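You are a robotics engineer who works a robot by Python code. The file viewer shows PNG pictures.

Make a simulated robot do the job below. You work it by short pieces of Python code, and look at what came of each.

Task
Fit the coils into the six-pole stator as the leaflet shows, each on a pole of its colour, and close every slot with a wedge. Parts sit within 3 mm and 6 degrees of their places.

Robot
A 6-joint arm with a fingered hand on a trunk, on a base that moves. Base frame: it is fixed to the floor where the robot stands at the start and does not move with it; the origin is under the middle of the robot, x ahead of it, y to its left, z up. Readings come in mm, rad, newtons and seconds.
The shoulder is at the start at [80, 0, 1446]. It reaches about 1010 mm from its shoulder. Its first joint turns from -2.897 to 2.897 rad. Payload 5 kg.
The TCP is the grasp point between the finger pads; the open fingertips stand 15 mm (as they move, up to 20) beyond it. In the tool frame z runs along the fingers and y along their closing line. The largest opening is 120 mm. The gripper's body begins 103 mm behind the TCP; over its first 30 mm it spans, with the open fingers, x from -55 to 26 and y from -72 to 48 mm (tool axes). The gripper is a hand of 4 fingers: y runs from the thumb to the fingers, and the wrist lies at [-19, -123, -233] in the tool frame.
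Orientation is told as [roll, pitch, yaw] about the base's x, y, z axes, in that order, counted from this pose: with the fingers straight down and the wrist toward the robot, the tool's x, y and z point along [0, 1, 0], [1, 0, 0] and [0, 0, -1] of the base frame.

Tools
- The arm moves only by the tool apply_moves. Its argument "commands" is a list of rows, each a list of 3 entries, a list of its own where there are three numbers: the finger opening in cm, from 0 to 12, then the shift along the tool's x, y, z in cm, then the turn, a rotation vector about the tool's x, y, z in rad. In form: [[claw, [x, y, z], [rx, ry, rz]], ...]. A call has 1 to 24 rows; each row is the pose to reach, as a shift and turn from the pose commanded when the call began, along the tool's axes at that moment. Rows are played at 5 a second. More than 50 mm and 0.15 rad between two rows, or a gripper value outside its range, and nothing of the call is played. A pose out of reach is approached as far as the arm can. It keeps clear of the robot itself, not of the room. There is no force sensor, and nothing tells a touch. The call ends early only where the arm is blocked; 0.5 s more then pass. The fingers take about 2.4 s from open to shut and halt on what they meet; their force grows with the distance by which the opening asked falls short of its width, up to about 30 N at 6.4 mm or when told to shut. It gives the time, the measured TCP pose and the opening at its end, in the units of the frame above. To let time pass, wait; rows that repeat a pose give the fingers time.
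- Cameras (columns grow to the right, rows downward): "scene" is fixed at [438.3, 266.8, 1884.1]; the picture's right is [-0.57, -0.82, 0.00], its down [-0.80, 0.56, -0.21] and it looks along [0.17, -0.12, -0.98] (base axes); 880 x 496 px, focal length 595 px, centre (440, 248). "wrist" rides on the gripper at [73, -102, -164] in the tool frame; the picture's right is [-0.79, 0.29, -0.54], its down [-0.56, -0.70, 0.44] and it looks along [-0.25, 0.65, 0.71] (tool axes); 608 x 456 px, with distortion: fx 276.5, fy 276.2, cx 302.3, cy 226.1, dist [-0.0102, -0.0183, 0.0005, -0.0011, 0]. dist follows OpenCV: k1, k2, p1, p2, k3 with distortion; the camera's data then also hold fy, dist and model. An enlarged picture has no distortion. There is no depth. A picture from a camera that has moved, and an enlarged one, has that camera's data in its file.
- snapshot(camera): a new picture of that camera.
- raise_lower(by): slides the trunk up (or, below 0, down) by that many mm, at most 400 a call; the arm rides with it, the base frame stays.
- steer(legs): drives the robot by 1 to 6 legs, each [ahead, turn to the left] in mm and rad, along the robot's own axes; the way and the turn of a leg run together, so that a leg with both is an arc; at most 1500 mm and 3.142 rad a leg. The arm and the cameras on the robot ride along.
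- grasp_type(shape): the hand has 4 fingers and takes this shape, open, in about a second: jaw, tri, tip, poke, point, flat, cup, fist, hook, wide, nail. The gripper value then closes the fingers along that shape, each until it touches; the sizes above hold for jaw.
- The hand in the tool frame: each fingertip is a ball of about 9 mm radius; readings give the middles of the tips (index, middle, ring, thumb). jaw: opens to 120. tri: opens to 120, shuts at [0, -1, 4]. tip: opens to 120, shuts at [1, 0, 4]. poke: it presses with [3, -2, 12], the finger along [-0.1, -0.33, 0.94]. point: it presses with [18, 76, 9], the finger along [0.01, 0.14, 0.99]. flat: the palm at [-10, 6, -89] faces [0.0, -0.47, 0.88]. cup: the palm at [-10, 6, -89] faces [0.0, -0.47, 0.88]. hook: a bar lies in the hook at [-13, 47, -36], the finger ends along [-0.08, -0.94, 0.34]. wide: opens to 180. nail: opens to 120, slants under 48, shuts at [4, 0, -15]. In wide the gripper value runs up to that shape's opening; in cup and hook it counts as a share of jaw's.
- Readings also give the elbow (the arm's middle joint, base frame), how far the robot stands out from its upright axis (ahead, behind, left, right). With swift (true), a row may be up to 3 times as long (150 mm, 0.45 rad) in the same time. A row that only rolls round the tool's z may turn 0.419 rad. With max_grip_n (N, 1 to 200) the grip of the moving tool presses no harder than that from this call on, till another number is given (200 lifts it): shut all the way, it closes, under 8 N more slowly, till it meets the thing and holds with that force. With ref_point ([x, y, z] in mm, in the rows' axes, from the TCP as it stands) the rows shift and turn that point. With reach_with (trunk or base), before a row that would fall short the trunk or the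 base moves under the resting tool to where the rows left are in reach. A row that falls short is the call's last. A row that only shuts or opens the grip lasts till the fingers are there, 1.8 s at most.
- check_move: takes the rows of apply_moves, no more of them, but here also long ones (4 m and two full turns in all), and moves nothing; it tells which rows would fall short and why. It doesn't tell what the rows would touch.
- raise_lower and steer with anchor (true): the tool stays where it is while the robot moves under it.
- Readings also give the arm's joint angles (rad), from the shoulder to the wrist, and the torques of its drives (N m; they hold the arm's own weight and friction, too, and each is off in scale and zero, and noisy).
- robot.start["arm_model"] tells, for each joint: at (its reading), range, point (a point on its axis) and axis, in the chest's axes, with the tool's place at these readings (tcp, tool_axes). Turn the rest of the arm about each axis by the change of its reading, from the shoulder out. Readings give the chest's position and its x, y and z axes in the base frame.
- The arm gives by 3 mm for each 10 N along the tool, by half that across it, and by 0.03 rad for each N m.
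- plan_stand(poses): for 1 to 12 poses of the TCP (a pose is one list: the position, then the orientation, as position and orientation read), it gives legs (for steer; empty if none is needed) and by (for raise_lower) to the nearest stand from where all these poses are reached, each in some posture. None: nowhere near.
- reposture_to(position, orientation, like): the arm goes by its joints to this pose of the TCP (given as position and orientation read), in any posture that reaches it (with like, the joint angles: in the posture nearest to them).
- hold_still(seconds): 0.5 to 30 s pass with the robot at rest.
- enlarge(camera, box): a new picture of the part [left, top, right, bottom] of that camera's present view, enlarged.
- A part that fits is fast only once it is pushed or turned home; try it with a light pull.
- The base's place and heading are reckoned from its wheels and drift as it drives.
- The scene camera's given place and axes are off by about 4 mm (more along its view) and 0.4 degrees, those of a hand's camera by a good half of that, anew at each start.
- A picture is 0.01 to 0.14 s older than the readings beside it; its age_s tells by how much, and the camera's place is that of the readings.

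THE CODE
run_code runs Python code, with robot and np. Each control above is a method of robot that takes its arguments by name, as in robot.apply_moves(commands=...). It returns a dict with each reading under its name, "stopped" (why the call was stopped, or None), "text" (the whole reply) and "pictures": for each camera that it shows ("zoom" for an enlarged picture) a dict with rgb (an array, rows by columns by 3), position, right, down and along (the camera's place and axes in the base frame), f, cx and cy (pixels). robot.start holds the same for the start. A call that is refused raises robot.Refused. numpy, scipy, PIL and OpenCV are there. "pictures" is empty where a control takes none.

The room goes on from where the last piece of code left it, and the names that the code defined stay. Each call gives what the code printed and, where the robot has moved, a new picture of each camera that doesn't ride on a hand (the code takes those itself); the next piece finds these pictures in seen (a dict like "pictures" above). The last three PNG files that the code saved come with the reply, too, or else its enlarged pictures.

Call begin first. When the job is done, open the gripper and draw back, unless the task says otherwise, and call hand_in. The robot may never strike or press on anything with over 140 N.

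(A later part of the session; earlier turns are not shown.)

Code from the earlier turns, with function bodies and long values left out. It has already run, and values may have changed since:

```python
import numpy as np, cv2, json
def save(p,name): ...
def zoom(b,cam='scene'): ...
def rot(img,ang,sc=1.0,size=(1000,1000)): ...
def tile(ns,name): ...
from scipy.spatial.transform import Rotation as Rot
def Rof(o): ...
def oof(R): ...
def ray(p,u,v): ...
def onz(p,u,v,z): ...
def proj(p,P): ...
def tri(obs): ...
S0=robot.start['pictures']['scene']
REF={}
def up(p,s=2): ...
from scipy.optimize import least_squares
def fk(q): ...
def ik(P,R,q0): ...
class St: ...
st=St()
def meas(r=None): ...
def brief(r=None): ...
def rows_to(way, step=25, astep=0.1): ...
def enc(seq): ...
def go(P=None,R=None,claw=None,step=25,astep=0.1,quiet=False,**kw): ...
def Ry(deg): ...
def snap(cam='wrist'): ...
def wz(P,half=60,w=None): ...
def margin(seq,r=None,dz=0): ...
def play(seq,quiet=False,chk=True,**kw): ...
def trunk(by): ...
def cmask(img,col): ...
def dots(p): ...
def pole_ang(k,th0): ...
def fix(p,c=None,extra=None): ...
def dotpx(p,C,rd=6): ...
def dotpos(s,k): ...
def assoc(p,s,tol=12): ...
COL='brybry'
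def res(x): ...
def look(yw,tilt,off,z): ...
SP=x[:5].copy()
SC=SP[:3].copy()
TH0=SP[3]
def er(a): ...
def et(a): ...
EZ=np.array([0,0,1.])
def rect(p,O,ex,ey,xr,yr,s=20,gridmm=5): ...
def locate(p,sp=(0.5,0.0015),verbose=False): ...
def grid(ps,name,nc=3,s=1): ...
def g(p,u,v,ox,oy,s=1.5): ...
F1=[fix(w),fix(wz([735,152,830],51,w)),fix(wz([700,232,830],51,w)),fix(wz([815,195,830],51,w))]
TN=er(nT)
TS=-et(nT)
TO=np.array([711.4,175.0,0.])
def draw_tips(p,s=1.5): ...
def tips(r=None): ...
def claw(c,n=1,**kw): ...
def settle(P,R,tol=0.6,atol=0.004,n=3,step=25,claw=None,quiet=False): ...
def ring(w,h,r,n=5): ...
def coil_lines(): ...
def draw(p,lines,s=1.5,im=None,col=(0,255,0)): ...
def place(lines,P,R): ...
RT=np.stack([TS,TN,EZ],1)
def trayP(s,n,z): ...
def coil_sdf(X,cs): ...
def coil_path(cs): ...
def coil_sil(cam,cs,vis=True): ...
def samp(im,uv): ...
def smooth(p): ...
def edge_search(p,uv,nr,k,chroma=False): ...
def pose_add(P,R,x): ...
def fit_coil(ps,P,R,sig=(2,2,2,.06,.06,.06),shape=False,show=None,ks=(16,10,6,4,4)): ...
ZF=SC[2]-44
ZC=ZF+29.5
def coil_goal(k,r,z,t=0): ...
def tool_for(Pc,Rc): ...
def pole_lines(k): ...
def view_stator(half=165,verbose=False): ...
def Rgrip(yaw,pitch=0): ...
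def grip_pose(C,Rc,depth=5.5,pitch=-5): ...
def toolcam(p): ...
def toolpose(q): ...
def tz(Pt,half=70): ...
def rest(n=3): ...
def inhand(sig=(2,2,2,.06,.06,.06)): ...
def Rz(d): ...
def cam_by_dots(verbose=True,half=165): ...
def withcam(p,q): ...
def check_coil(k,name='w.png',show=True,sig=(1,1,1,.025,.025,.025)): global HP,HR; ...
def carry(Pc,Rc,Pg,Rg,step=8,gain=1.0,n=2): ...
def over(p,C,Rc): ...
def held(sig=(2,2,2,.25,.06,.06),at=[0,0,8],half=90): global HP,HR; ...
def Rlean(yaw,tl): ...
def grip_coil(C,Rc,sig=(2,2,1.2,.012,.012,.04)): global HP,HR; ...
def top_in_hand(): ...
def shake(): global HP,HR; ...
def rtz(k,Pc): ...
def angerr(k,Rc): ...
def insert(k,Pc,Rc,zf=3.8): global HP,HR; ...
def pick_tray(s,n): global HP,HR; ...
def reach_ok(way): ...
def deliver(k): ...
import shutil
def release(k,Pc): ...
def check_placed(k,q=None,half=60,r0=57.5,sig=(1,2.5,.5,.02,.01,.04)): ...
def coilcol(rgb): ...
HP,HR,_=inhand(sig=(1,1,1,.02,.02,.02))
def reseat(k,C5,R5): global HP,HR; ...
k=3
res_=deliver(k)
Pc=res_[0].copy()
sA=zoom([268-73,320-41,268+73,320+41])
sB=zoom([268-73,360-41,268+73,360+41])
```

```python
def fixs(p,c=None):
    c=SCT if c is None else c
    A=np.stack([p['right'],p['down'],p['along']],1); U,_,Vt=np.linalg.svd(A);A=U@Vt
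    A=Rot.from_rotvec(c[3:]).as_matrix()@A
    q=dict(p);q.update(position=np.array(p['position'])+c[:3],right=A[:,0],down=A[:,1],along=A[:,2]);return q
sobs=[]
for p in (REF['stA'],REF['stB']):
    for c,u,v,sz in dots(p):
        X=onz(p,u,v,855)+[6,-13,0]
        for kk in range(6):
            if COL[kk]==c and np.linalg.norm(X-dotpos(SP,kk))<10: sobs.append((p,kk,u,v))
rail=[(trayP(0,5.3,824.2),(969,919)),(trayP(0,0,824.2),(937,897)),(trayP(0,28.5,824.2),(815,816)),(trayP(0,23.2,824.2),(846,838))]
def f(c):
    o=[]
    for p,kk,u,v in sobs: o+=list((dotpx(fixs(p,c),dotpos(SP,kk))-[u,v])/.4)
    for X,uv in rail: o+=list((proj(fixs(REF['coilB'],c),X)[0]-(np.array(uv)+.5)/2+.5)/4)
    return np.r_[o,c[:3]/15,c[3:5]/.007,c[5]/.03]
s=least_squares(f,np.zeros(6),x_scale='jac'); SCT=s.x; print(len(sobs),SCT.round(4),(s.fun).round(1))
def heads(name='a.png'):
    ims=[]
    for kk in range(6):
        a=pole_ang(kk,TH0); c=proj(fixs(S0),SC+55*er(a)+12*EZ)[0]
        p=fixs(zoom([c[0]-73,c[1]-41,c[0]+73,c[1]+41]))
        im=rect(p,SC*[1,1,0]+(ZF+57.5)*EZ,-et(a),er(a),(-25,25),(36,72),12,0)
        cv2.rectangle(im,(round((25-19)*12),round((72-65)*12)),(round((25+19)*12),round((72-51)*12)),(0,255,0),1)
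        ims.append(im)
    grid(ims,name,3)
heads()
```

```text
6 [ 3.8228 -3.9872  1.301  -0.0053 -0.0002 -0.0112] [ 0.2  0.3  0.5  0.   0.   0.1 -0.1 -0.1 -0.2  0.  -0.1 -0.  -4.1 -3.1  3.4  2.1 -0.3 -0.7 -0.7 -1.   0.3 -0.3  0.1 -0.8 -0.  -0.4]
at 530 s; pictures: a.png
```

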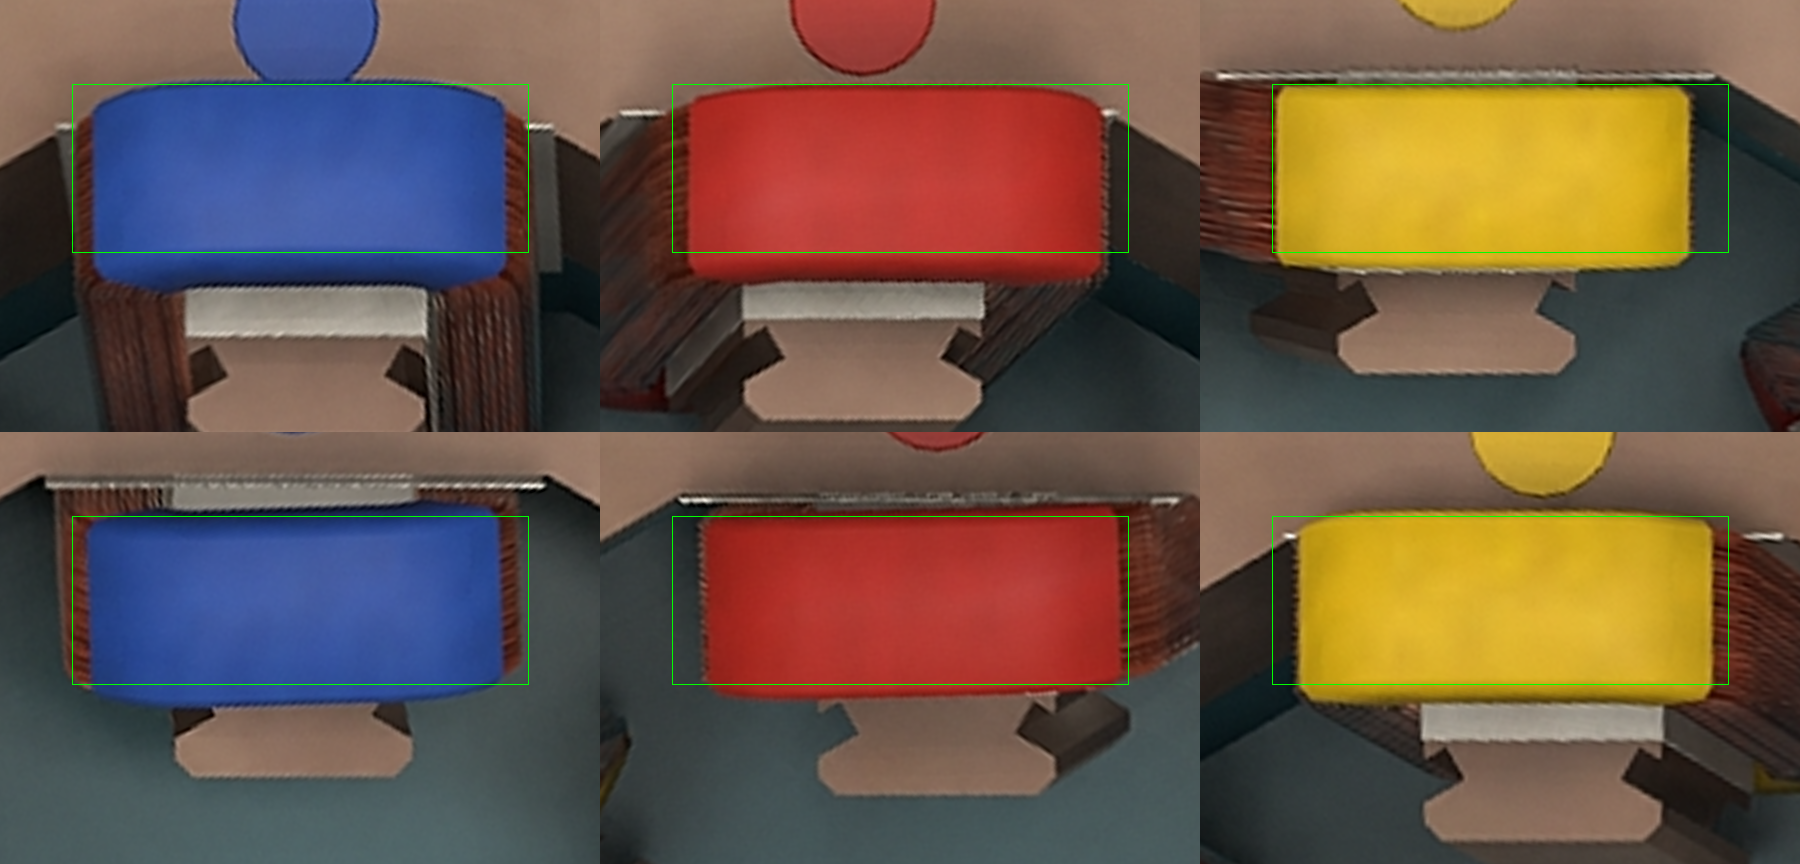

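```python
WS=np.array([16.5,26.5,1.2,2.0,3.5])  # half width, half height, half thickness, chamfer x, chamfer z
def wedge_poly(ws):
    a,b,t,cx,cz=ws
    return np.array([(a,b-cz),(a-cx,b),(-a+cx,b),(-a,b-cz),(-a,-b+cz),(-a+cx,-b),(a-cx,-b),(a,-b+cz)])
def wedge_edges(cam,ws):
    """visible edges: (A,B,is_outline,side vector pointing into the body)"""
    o=wedge_poly(ws); t=ws[2]; E=[]
    V3=lambda i,y: np.array([o[i%8][0],y,o[i%8][1]])
    ns=[]
    for i in range(8):
        d=o[(i+1)%8]-o[i]; n=np.array([d[1],0,-d[0]]); ns.append(n/np.linalg.norm(n))
    sv=[ns[i]@(cam-V3(i,0))>0 for i in range(8)]
    for y in (-t,t):
        fv=(cam[1]-y)*np.sign(y)>0
        for i in range(8):
            if fv or sv[i]: E.append((i,y/t,i+1,y/t,fv!=sv[i]))
    for i in range(8):
        if sv[i]!=sv[i-1]: E.append((i,-1,i,1,True))
    return E
def wedge_pts(E,ws,n=None):
    o=wedge_poly(ws); o0=wedge_poly(WS); X=[];Tg=[];S=[]
    for i,yi,j,yj,sil in E:
        A=np.array([o[i%8][0],yi*ws[2],o[i%8][1]]);B=np.array([o[j%8][0],yj*ws[2],o[j%8][1]])
        L=np.hypot(np.linalg.norm(o0[i%8]-o0[j%8]),(yi-yj)*WS[2]); m=max(2,int(L/1.0))
        for f_ in (np.arange(m)+.5)/m if L>6 else np.linspace(.3,.7,3): X.append(A+(B-A)*f_);Tg.append((B-A)/np.linalg.norm(B-A));S.append(sil)
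    return np.array(X),np.array(Tg),np.array(S)
def wedgecol(rgb):
    R_,G_,B_=rgb[...,0],rgb[...,1],rgb[...,2]
    return (R_>45)&(G_<R_*1.03)&(G_>R_*.90)&(B_>R_*.74)
def fit_wedge(ps,P,R,sig=(2,2,2,.06,.06,.06),shape=False,ks=(12,7,4,3,3),zmin=None,quiet=False,extra=None):
    x=np.zeros(6+(5+2*len(ps) if shape else 0)); sig=np.array(sig,float)
    ws_of=lambda x: WS+x[6:11] if shape else WS
    sh=lambda x,j: x[11+2*j:13+2*j] if shape else 0
    for k in ks:
        Pp,Rp=pose_add(P,R,x); data=[]
        for j,p in enumerate(ps):
            E=wedge_edges(Rp.T@(p['position']-Pp),ws_of(x)); X,Tg,S=wedge_pts(E,ws_of(x)); W_=X@Rp.T+Pp
            uv=proj(p,W_); tg=proj(p,W_+.01*Tg@Rp.T)-uv; nr=np.c_[-tg[:,1],tg[:,0]]; nr/=np.linalg.norm(nr,axis=1)[:,None]
            nr*=np.sign(((uv-proj(p,Pp))*nr).sum(1))[:,None]; uv=uv+sh(x,j); im=smooth(p)
            # outline: step from wedge colour to other; inner edge: brightness step with wedge colour on both sides
            ts=np.arange(-k,k+.01,.5); Sm=samp(im,uv[:,None,:]+ts[None,:,None]*nr[:,None,:]); Lg=np.log(Sm+12)
            G=np.linalg.norm(Lg[:,2:]-Lg[:,:-2],axis=-1); ts=ts[1:-1]; pos=uv[:,None,:]+ts[None,:,None]*nr[:,None,:]
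            wi=wedgecol(samp(im,pos-2.5*nr[:,None,:])); wo=wedgecol(samp(im,pos+3*nr[:,None,:]))
            good=np.where(S[:,None],wi&~wo,wi&wo); pk=np.zeros_like(good); pk[:,1:-1]=(G[:,1:-1]>=G[:,:-2])&(G[:,1:-1]>=G[:,2:])
            sc=G*good*pk*np.exp(-.5*(ts/k)**2); i=np.clip(sc.argmax(1),1,len(ts)-2); ar=np.arange(len(i))
            den=G[ar,i-1]-2*G[ar,i]+G[ar,i+1]; sub=np.clip(.5*(G[ar,i-1]-G[ar,i+1])/np.where(den<-1e-9,den,-1),-1,1)
            m=uv+(ts[i]+.5*sub)[:,None]*nr
            ok=(sc[ar,i]>.035)&(uv[:,0]>k)&(uv[:,1]>k)&(uv[:,0]<im.shape[1]-k)&(uv[:,1]<im.shape[0]-k)
            if zmin is not None: ok&=zmin(X)
            data.append((E,ok,m,nr))
        def f(x):
            Pp,Rp=pose_add(P,R,x); out=[]
            for j,(p,(E,ok,m,nr)) in enumerate(zip(ps,data)):
                X=wedge_pts(E,ws_of(x))[0]
                r_=((proj(p,X[ok]@Rp.T+Pp)+sh(x,j)-m[ok])*nr[ok]).sum(1)
                c=max(.7,k/5); out.append(np.sign(r_)*c*np.sqrt(np.log1p((r_/c)**2))/1.0)
            out.append(x[:6]/sig)
            if extra is not None: out.append(extra(Pp,Rp))
            if shape: out+=[x[6:11]/[1,.2,.5,.5,.5],x[11:]/7]
            return np.concatenate(out)
        s=least_squares(f,x,x_scale=np.r_[1,1,1,.03,.03,.03,np.ones(len(x)-6)]); x=s.x
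    Pp,Rp=pose_add(P,R,x); sd=np.sqrt(np.diag(np.linalg.inv(s.jac.T@s.jac)))
    if not quiet: print('wedge fit: shift',x[:3].round(2),'turn',np.degrees(x[3:6]).round(1),'sd',sd[:3].round(2),np.degrees(sd[3:6]).round(1),'pts',[int(d[1].sum()) for d in data],'rms %.2f'%np.sqrt(np.mean(s.fun**2)))
    ims=[]
    for j,(p,(E,ok,m,nr)) in enumerate(zip(ps,data)):
        im=up(p,1.5); uv=proj(p,wedge_pts(E,ws_of(x))[0]@Rp.T+Pp)+sh(x,j)
        for q,o in zip(uv,ok): cv2.circle(im,tuple(np.round(((q+.5)*1.5-.5)*16).astype(int)),16,(0,255,0) if o else (0,200,255),-1,cv2.LINE_AA,4)
        ims.append(im)
    return (Pp,Rp,ims,ws_of(x)) if shape else (Pp,Rp,ims)
W0=trayP(-36.7,-4,835); WV=[]
for yw,off in [(20,[-5,-10]),(-20,[-15,-10]),(75,[-35,-15])]:
    R=Ry(yw); go(W0+R@[off[0],off[1],0]+[0,0,62],R,quiet=True); rest(3); WV.append(fix(wz(W0+[0,0,8],51)))
WV.append(F1[2])
def wedge_lines():
    o=wedge_poly(WS); o=np.r_[o,o[:1]]; return [np.c_[o[:,0],np.full(9,y),o[:,1]] for y in (-WS[2],WS[2])]
grid([draw(p,place(wedge_lines(),W0,RT)) for p in WV],'w.png',2)
```

```text
at 538 s; pictures: scene, w.png
```

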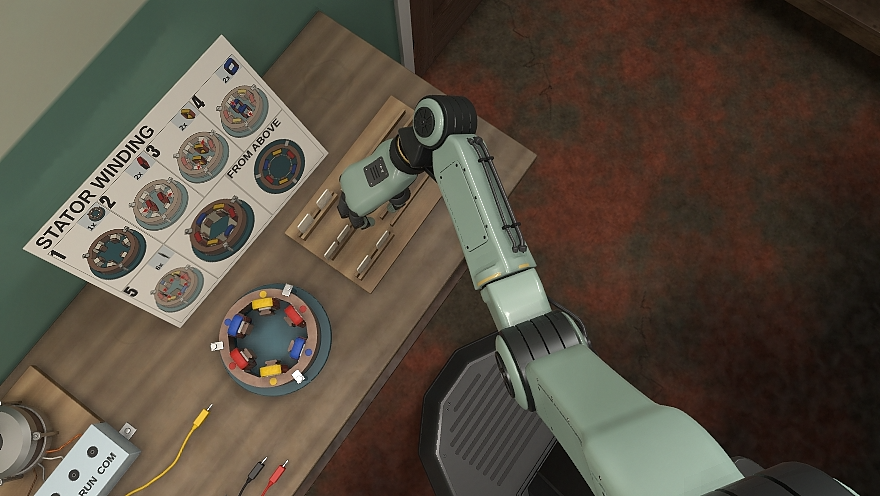

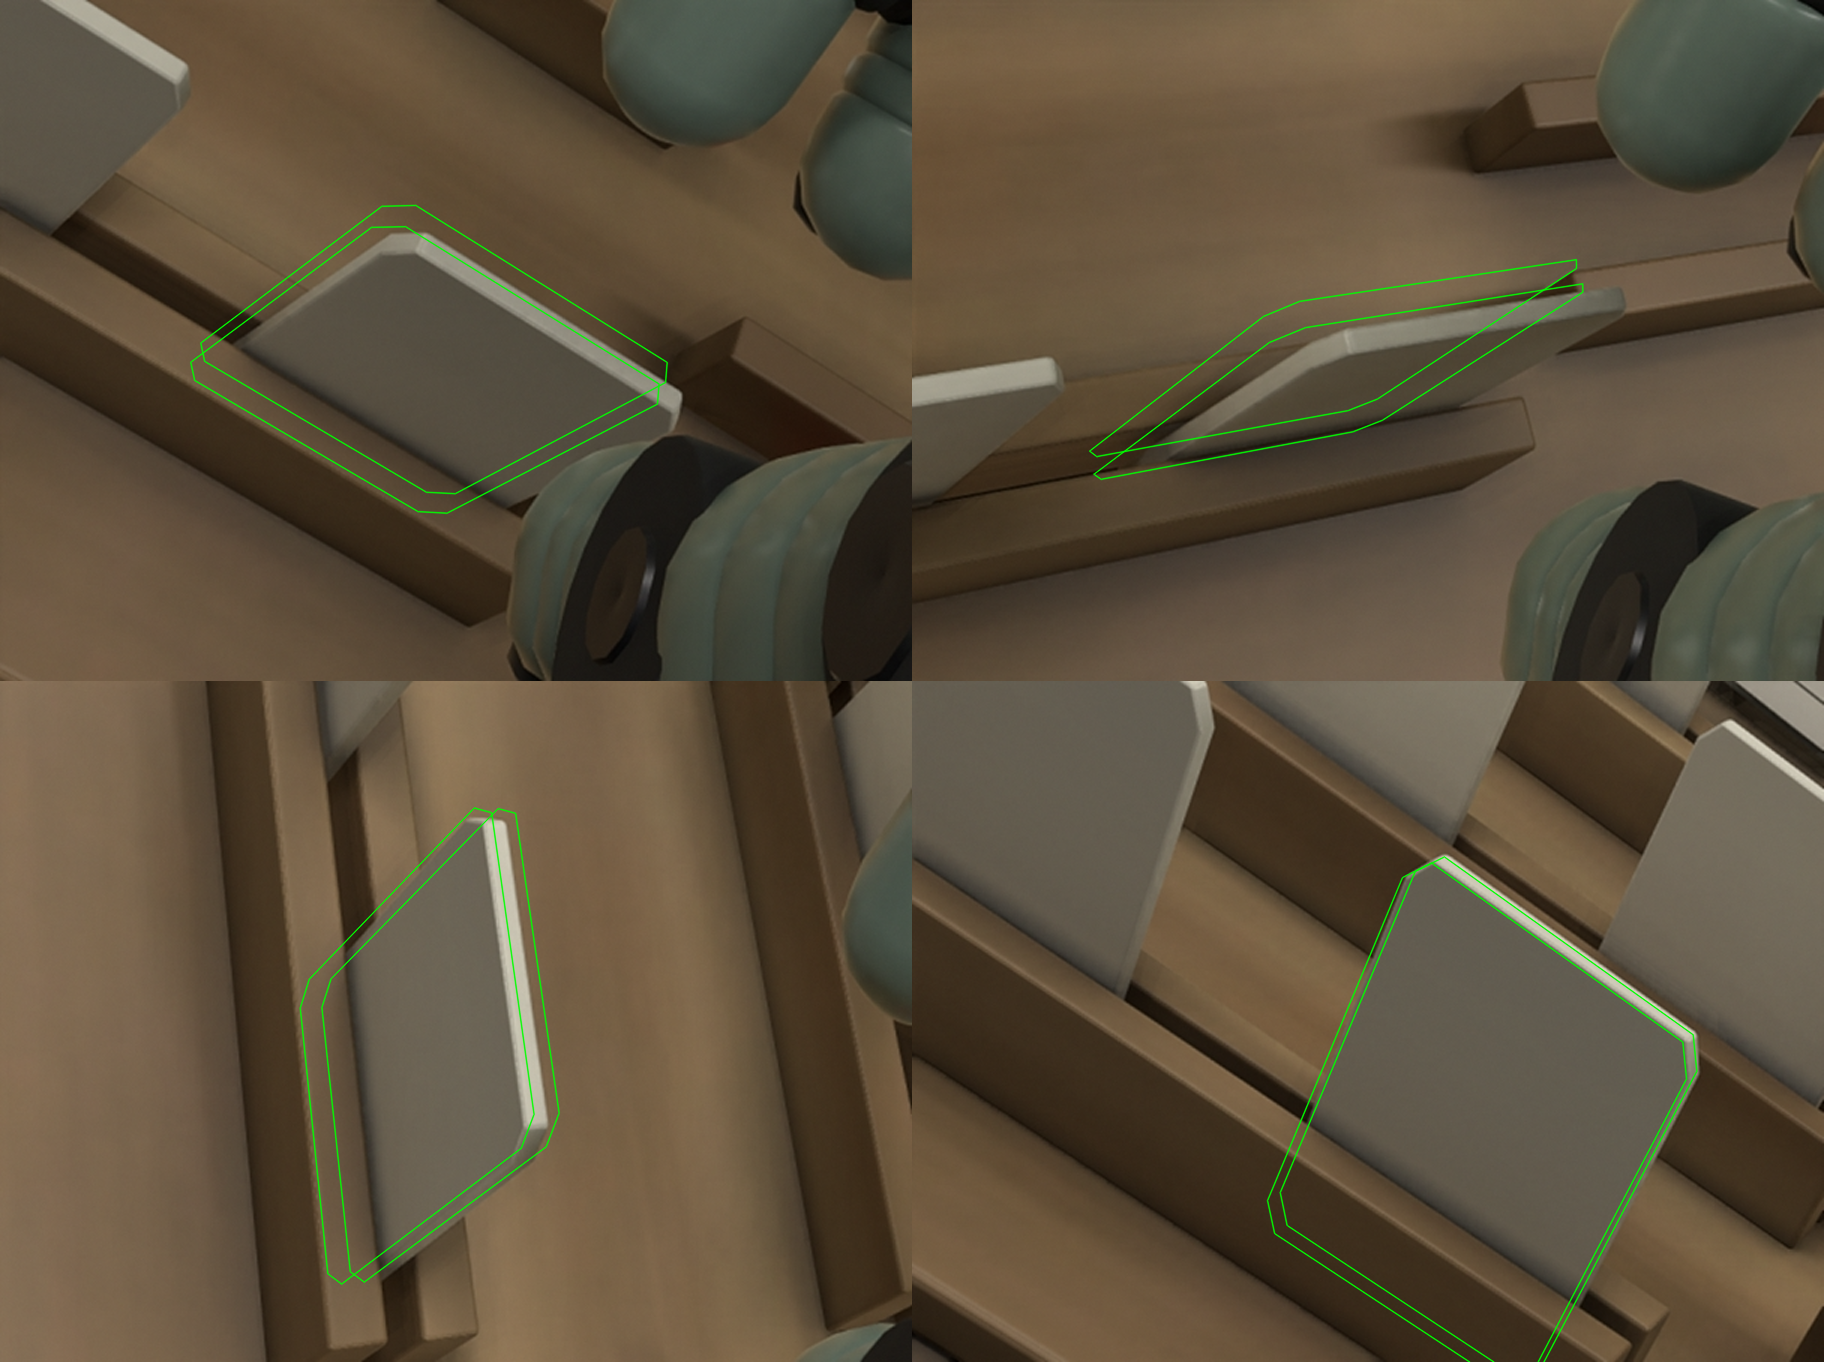

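```python
WV2=[dict(p) for p in WV]
for p,(du,dv) in zip(WV2,[(14,28),(48,28),(-10,11),(0,0)]): p['cx']+=du/1.5; p['cy']+=dv/1.5
Pp,Rp,ims,ws=fit_wedge(WV2,W0,RT,shape=True,zmin=lambda X:X[:,2]>-6); print(ws,Pp); grid(ims,'w.png',2)
```

```text
wedge fit: shift [-0.43  0.03  0.13] turn [ 2.3  0.1 -0. ] sd [0.41 0.55 0.86] [0.1 0.1 0.1] pts [131, 65, 106, 148] rms 0.41
[16.47609354 26.50133619  1.19904505  2.24483319  3.41133029] [694.9676036  208.52709443 835.13077275]
at 538 s; pictures: w.png
```

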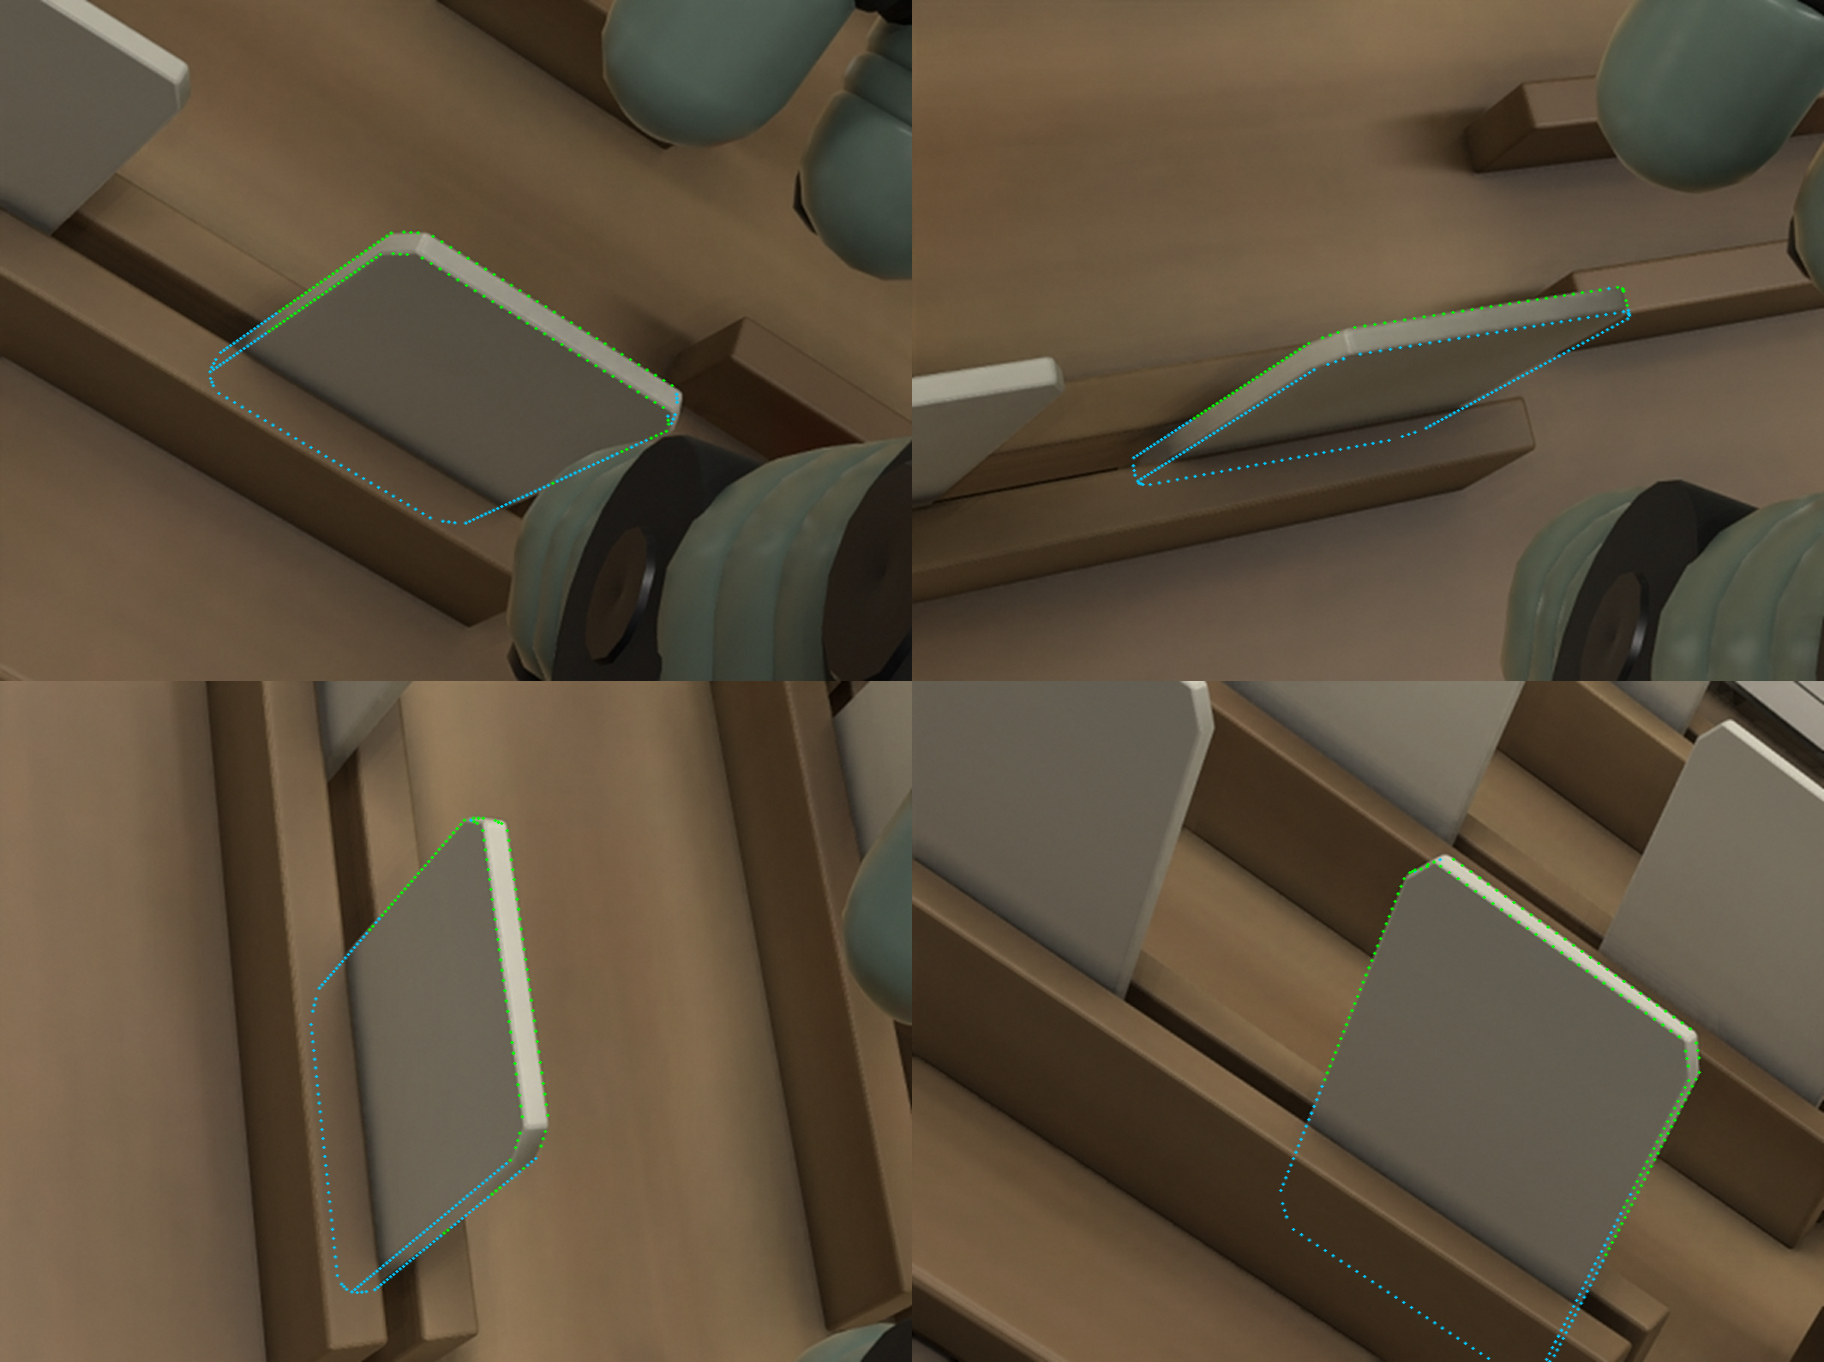

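```python
WS=np.array([16.48,26.5,1.2,2.24,3.41])
WTOP=np.array([0,-0.6,-4.5])
above=lambda X:X[:,2]>-6
def top_search(p,Wc,Rw):
    """coarse search of the wedge's place along and across its rail, by its outline"""
    im=smooth(p); best=(-1,None); E=wedge_edges(Rw.T@(p['position']-Wc),WS); X,Tg,S=wedge_pts(E,WS); sel=S&(X[:,2]>0); X=X[sel];Tg=Tg[sel]
    W_=X@Rw.T+Wc; uv=proj(p,W_); tg=proj(p,W_+.01*Tg@Rw.T)-uv; nr=np.c_[-tg[:,1],tg[:,0]]; nr/=np.linalg.norm(nr,axis=1)[:,None]; nr*=np.sign(((uv-proj(p,Wc))*nr).sum(1))[:,None]
    for ds in np.arange(-7,7.1,.5):
        for dn in np.arange(-6,6.1,.4):
            C=Wc+Rw@[ds,dn,0]; uv=proj(p,X@Rw.T+C)
            sc=(wedgecol(samp(im,uv-3*nr))&~wedgecol(samp(im,uv+3*nr))).mean()
            if sc>best[0]: best=(sc,C)
    return best[1],best[0]
def approach_wedge(s,n):
    global HP,HR
    Wc=trayP(s,n,835); R=Rgrip(20,-4.5)
    go([st.P[0],st.P[1],max(st.P[2],905)],quiet=True)
    go(np.r_[(Wc-8*TN)[:2],st.P[2]],R,claw=2.0,quiet=True); go(Wc-8*TN+[0,0,55],R,step=12,quiet=True); rest(3)
    p=tz([0,8,42],56); Wc,sc=top_search(p,Wc,RT); Wc,Rw,i0=fit_wedge([p],Wc,RT,sig=(3,3,1.0,.05,.005,.03),zmin=above)
    print('score %.2f tray s,n %.1f %.1f'%(sc,(Wc-TO)@TS,(Wc-TO)@TN))
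    top=Wc+Rw[:,2]*WS[1]; P=top-R@WTOP
    go(P+[0,0,20],step=8,quiet=True); go(P+[0,0,4],step=5,quiet=True); rest(2)
    for it in range(3):
        p=tz([0,0,14],60); Pm,Rm=toolpose(p); W1,sc=top_search(p,Wc,Rw)
        hp,hr,ims=fit_wedge([toolcam(p)],Rm.T@(W1-Pm),Rm.T@Rw,sig=(2,2,1.0,.02,.006,.02),zmin=above)
        d=hp+WS[1]*hr[:,2]-WTOP; print(' score %.2f top off in tool'%sc,d.round(1))
        if np.abs(d).max()<0.8: break
        go(st.P+st.R@d,step=3,quiet=True); rest(2)
    HP,HR=hp,hr
    return i0[0],ims[0]
ims=list(approach_wedge(-36.5,-4.5)); grid(ims,'w.png',2); tips()
```

```text
wedge fit: shift [-0.29  0.56 -0.  ] turn [ 1.6 -0.1 -0.3] sd [0.34 0.69 0.93] [0.6 0.3 0.3] pts [111] rms 0.24
score 0.67 tray s,n -35.3 -5.5
wedge fit: shift [ 0.56  1.02 -0.99] turn [-0.1 -0.   0.3] sd [0.28 0.5  0.53] [0.6 0.3 0.2] pts [99] rms 0.30
 score 0.81 top off in tool [-1.7  2.   4.8]
wedge fit: shift [ 0.03 -0.02 -0.5 ] turn [ 0.2 -0.1  0. ] sd [0.29 0.54 0.59] [0.6 0.3 0.2] pts [99] rms 0.29
 score 0.81 top off in tool [ 1.  -1.3 -1.2]
wedge fit: shift [-0.29  0.32  0.15] turn [ 0.4 -0.1  0. ] sd [0.27 0.48 0.48] [0.6 0.3 0.2] pts [97] rms 0.24
 score 0.77 top off in tool [-0.1  0.5 -0.1]
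open 21.1 gap 21.1 [[10.8, 18.9, 5.3], [-11.5, 18.5, 4.9], [0.5, -20.4, 3.1]] t 547.7
at 548 s; pictures: scene, w.png
```

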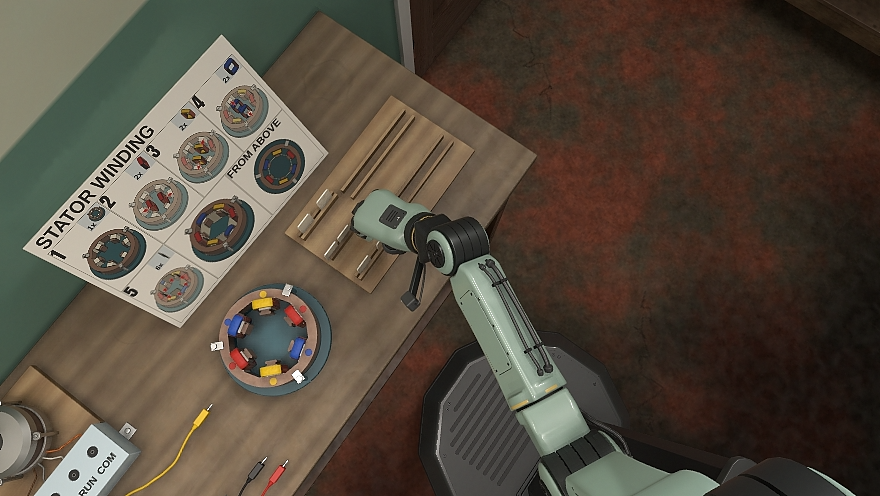

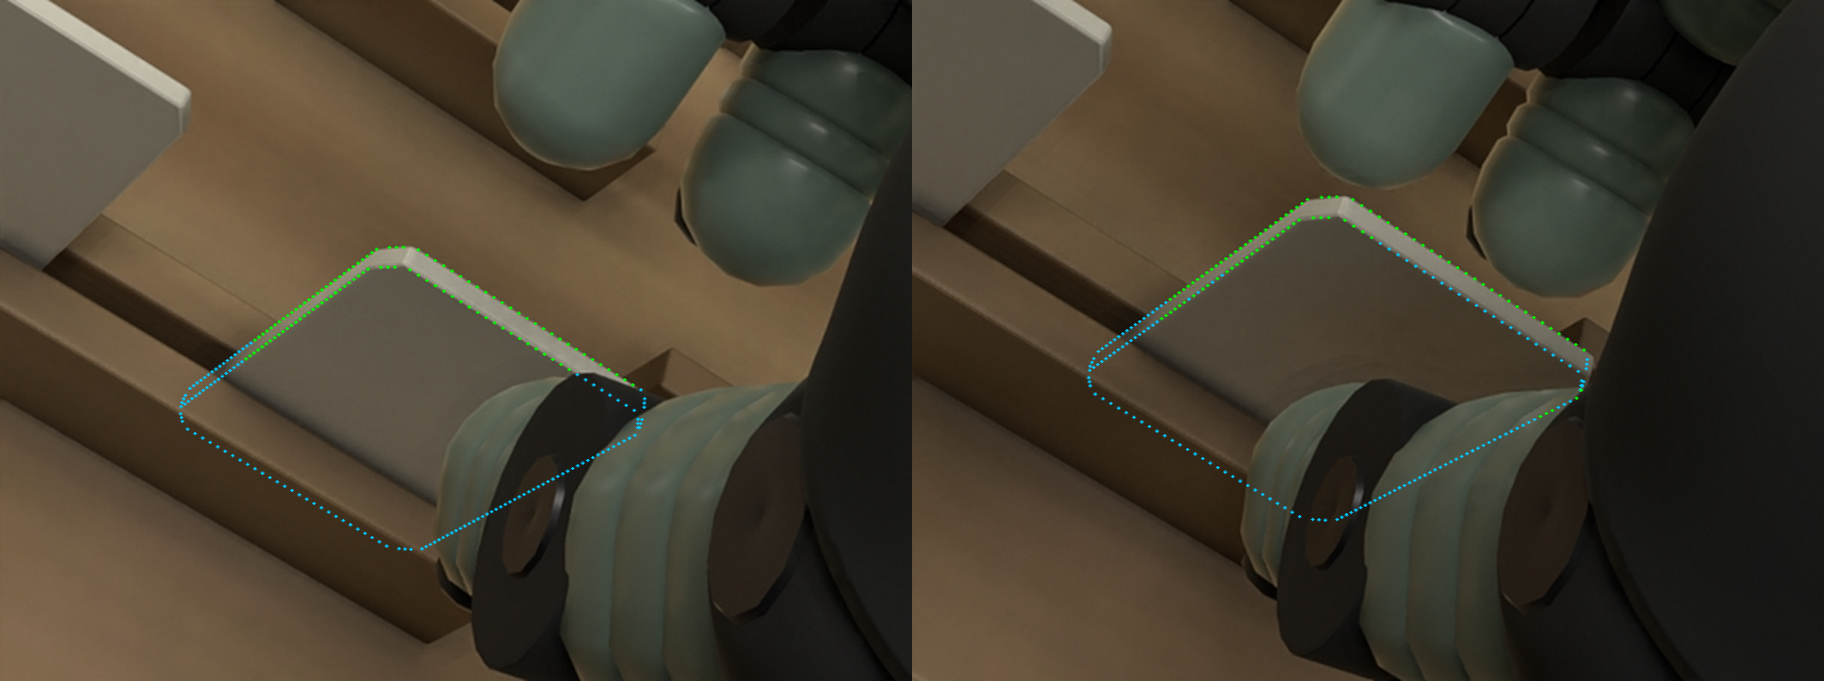

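```python
claw(0.0,8,max_grip_n=6); claw(0.0,3)
p=tz([0,0,16],56); im1=draw(toolcam(p),place(wedge_lines(),HP,HR))
go(st.P+[0,0,12],step=3,quiet=True); rest(1); tips()
p=tz([0,0,16],56); im2=draw(toolcam(p),place(wedge_lines(),HP,HR))
go(st.P+[0,0,12],step=4,quiet=True); rest(1); tips()
p=tz([0,0,16],56); im3=draw(toolcam(p),place(wedge_lines(),HP,HR))
grid([im1,im2,im3,up(p,1.5)],'w.png',2); pw=p
```

```text
open 0.6 gap -0.7 [[12.7, 5.8, 5.4], [-10.1, 6.8, 4.1], [0.1, -11.0, 2.7]] t 550.5
open 0.6 gap -0.7 [[12.7, 5.8, 5.4], [-10.1, 6.8, 4.1], [0.1, -11.0, 2.7]] t 551.2
open 0.6 gap -0.7 [[12.7, 5.8, 5.4], [-10.1, 6.8, 4.1], [0.1, -11.0, 2.7]] t 552.6
open 0.5 gap -0.7 [[12.7, 5.8, 5.4], [-10.1, 6.8, 4.1], [0.1, -11.0, 2.7]] t 553.8
at 554 s; pictures: scene, w.png
```

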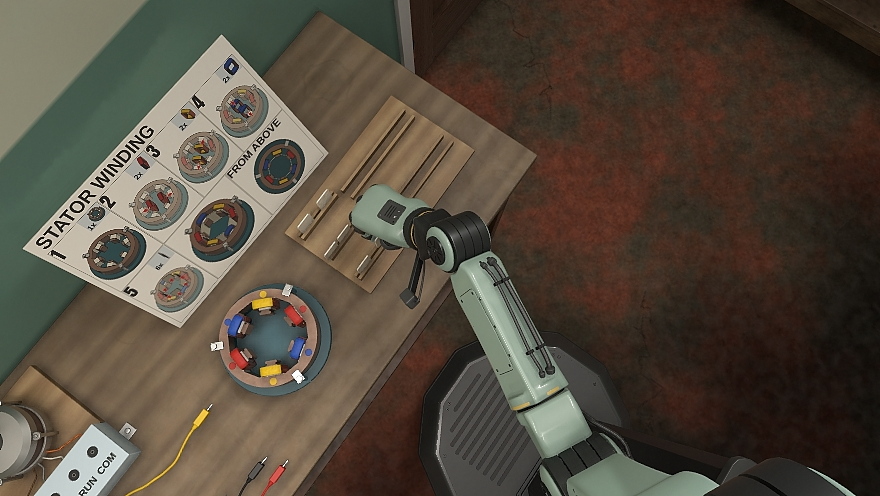

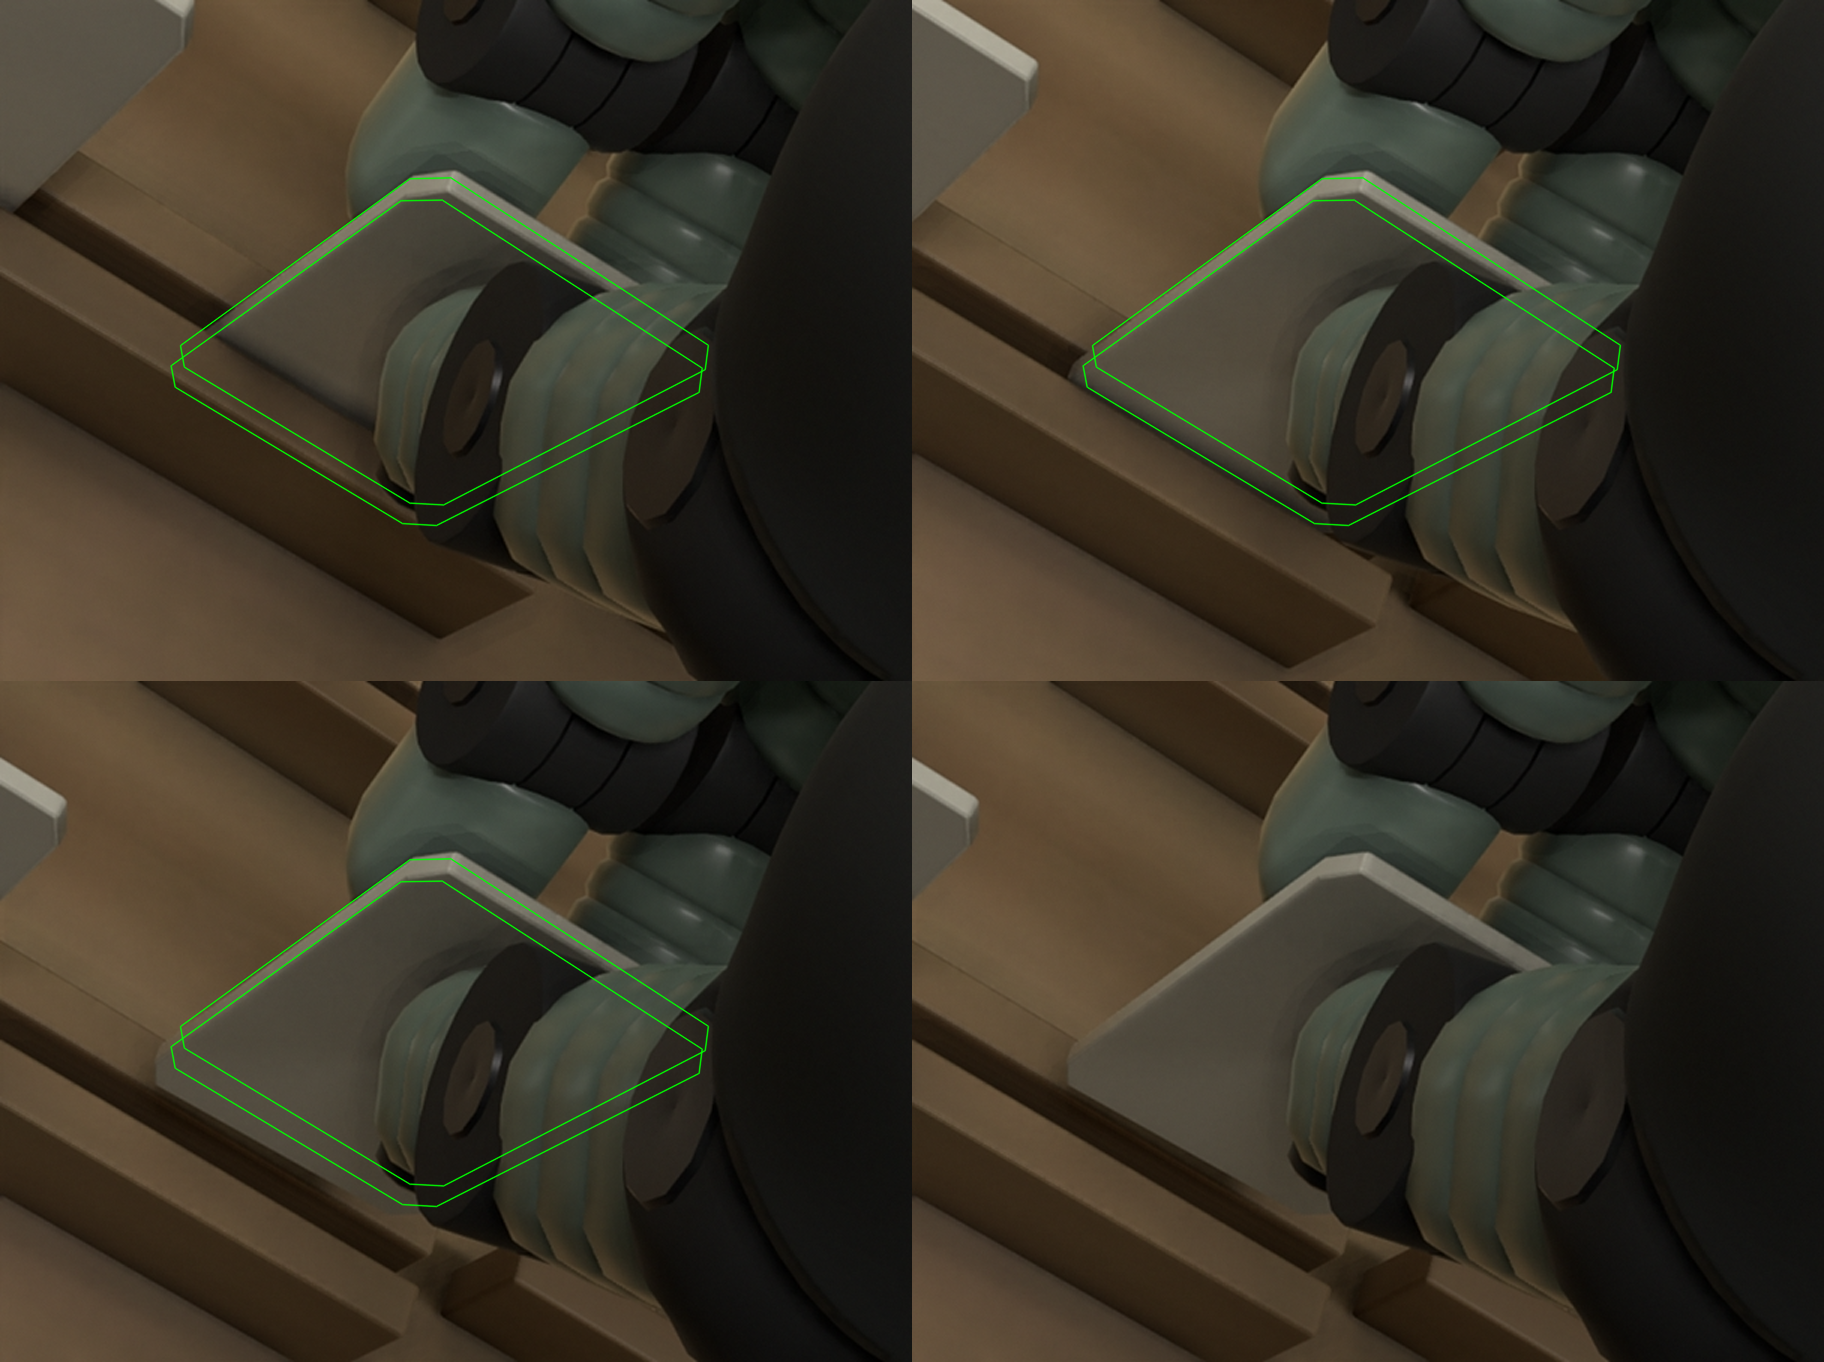

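```python
go(st.P+[0,0,40],step=10,quiet=True)
W5=trayP(-112,60,835); HV=[]
for s_,n_,yw in [(-60,-50,20),(-120,-60,35)]:
    go(trayP(s_,n_,922),Rgrip(yw,-4.5),step=15,astep=.06,quiet=True); rest(3); HV.append(fix(wz(W5,51)))
grid([draw(p,place(wedge_lines(),W5,RT)) for p in HV],'w.png',2)
```

```text
at 559 s; pictures: scene, w.png
```

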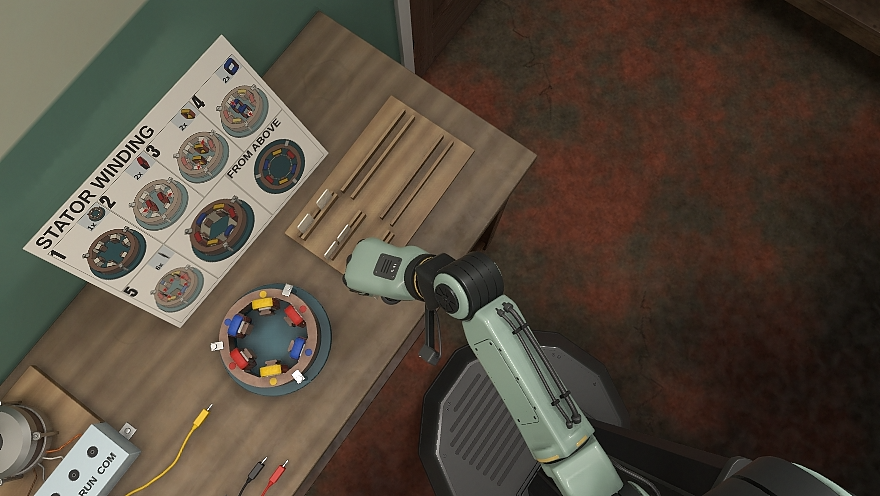

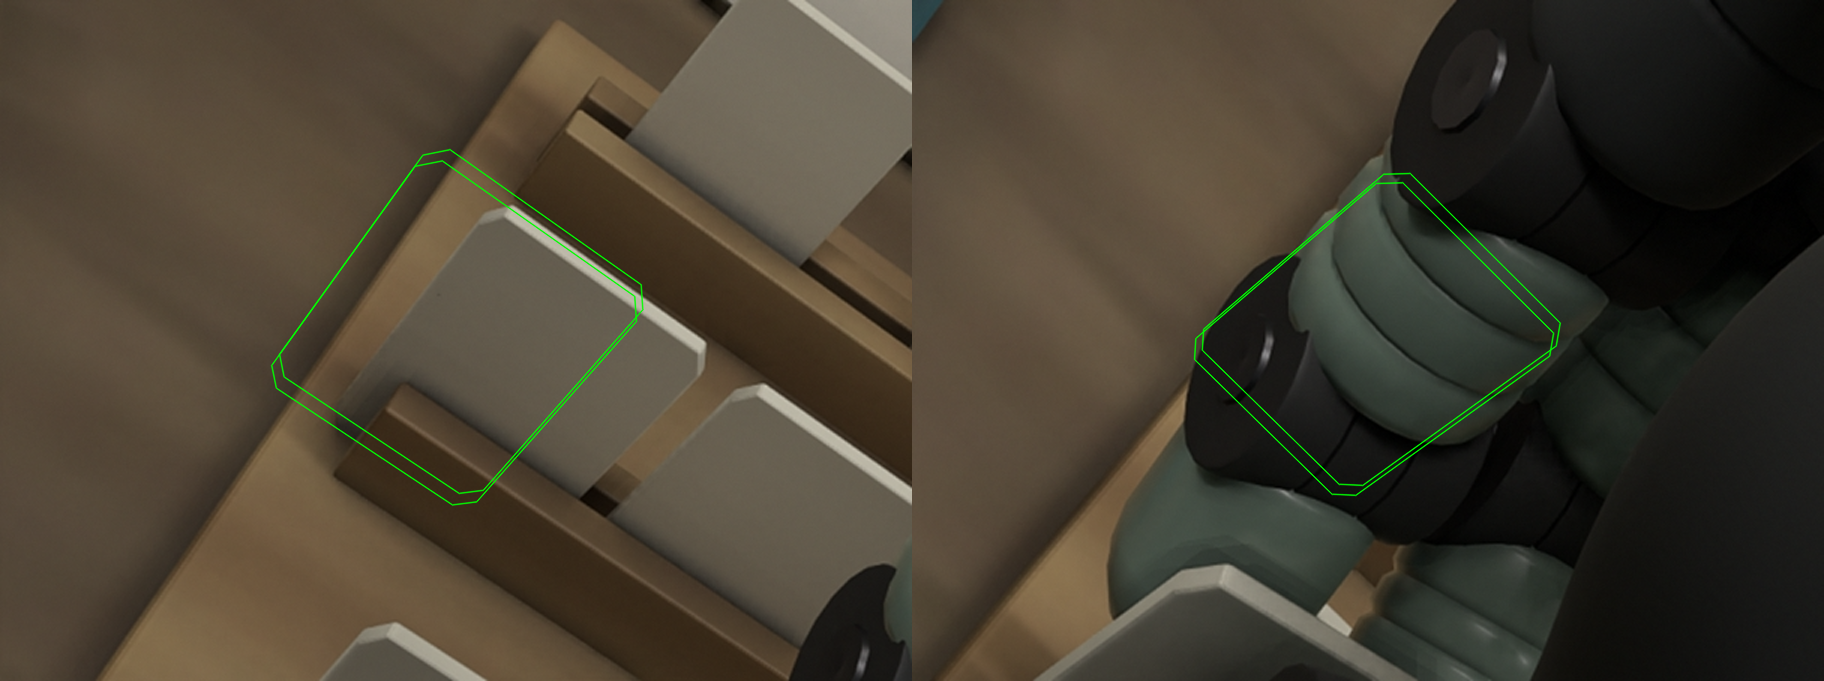

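```python
W5=trayP(-99.5,58.5,835)
W5b,R5b,ims=fit_wedge([HV[0]],W5,RT,sig=(3,3,1,.04,.005,.03),ks=(20,12,7,4,3),zmin=lambda X:(X[:,2]>-6)|((X[:,0]<-16)&(X[:,2]>-20)))
print(W5b)
im=rect(HV[0],W5b-1.2*R5b[:,1],R5b[:,0],R5b[:,2],(-25,20),(-32,30),14)
grid([ims[0],np.clip(im.astype(float)*1.7,0,255).astype(np.uint8)],'a.png',2)
```

```text
wedge fit: shift [-2.19  0.96  0.76] turn [ 4.   0.  -0.3] sd [0.05 0.38 0.4 ] [0.9 0.2 0.3] pts [139] rms 0.42
[732.49322545 290.89231803 835.75829725]
at 559 s; pictures: a.png
```

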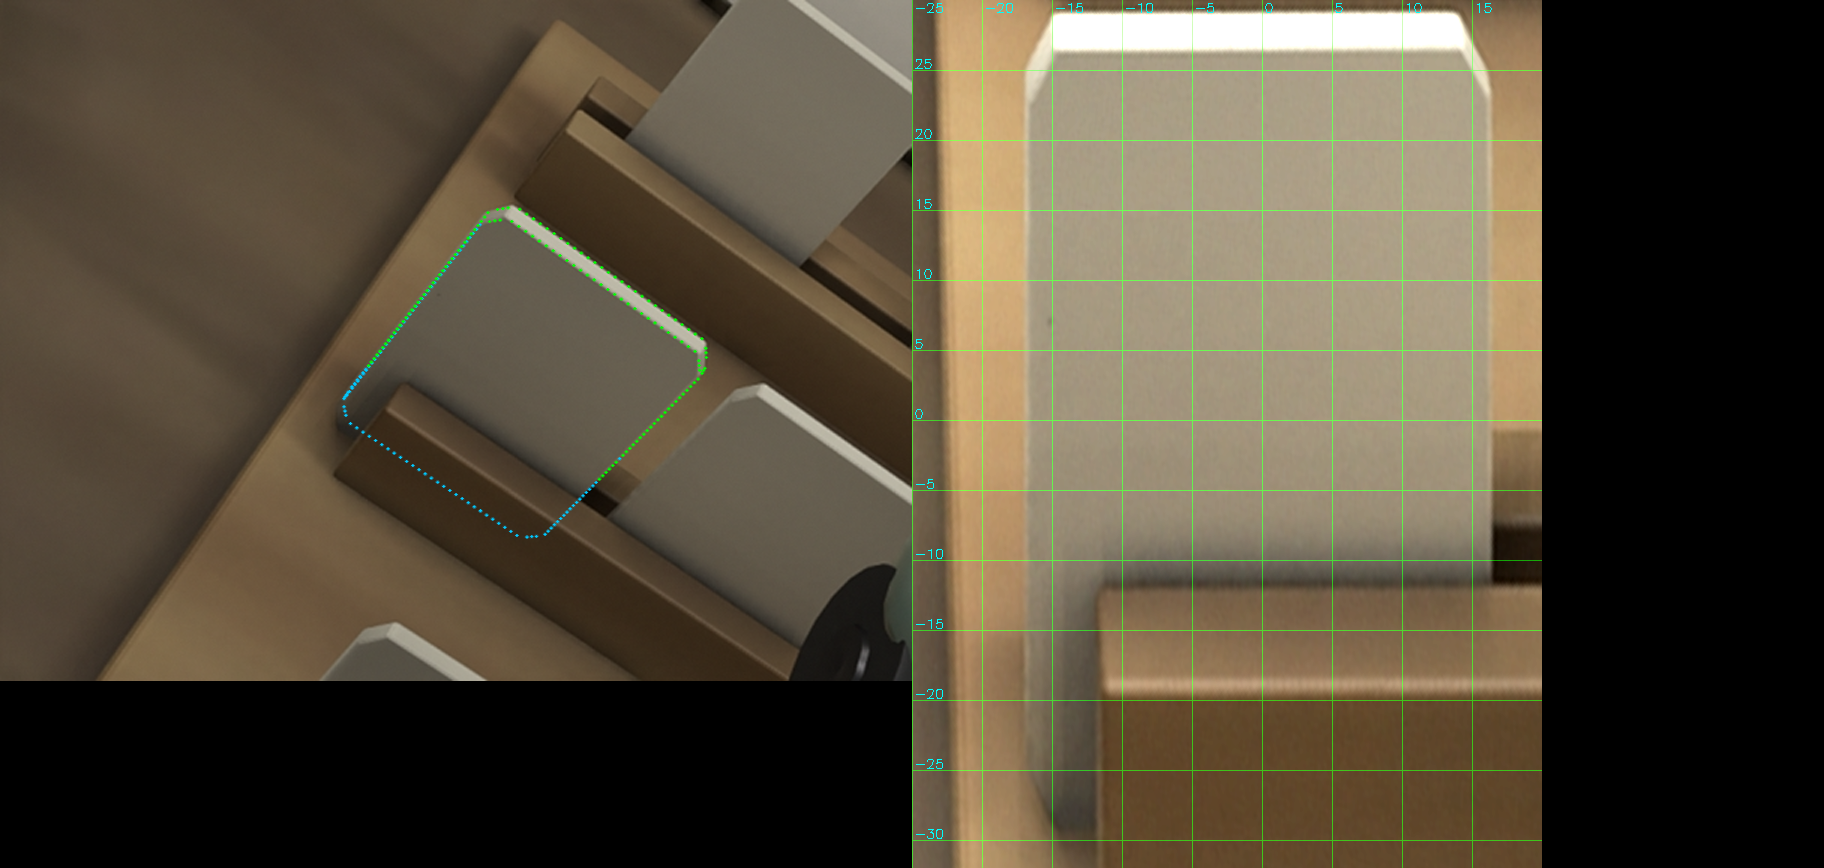

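```python
WS=np.array([16.48,27.0,1.2,2.24,3.41])
from matplotlib.path import Path as MPath
```

```text
Traceback (most recent call last):
  File "code81", line 3, in <module>
    from matplotlib.path import Path as MPath
ModuleNotFoundError: No module named 'matplotlib'
at 559 s; pictures: none, as the robot has not moved
```

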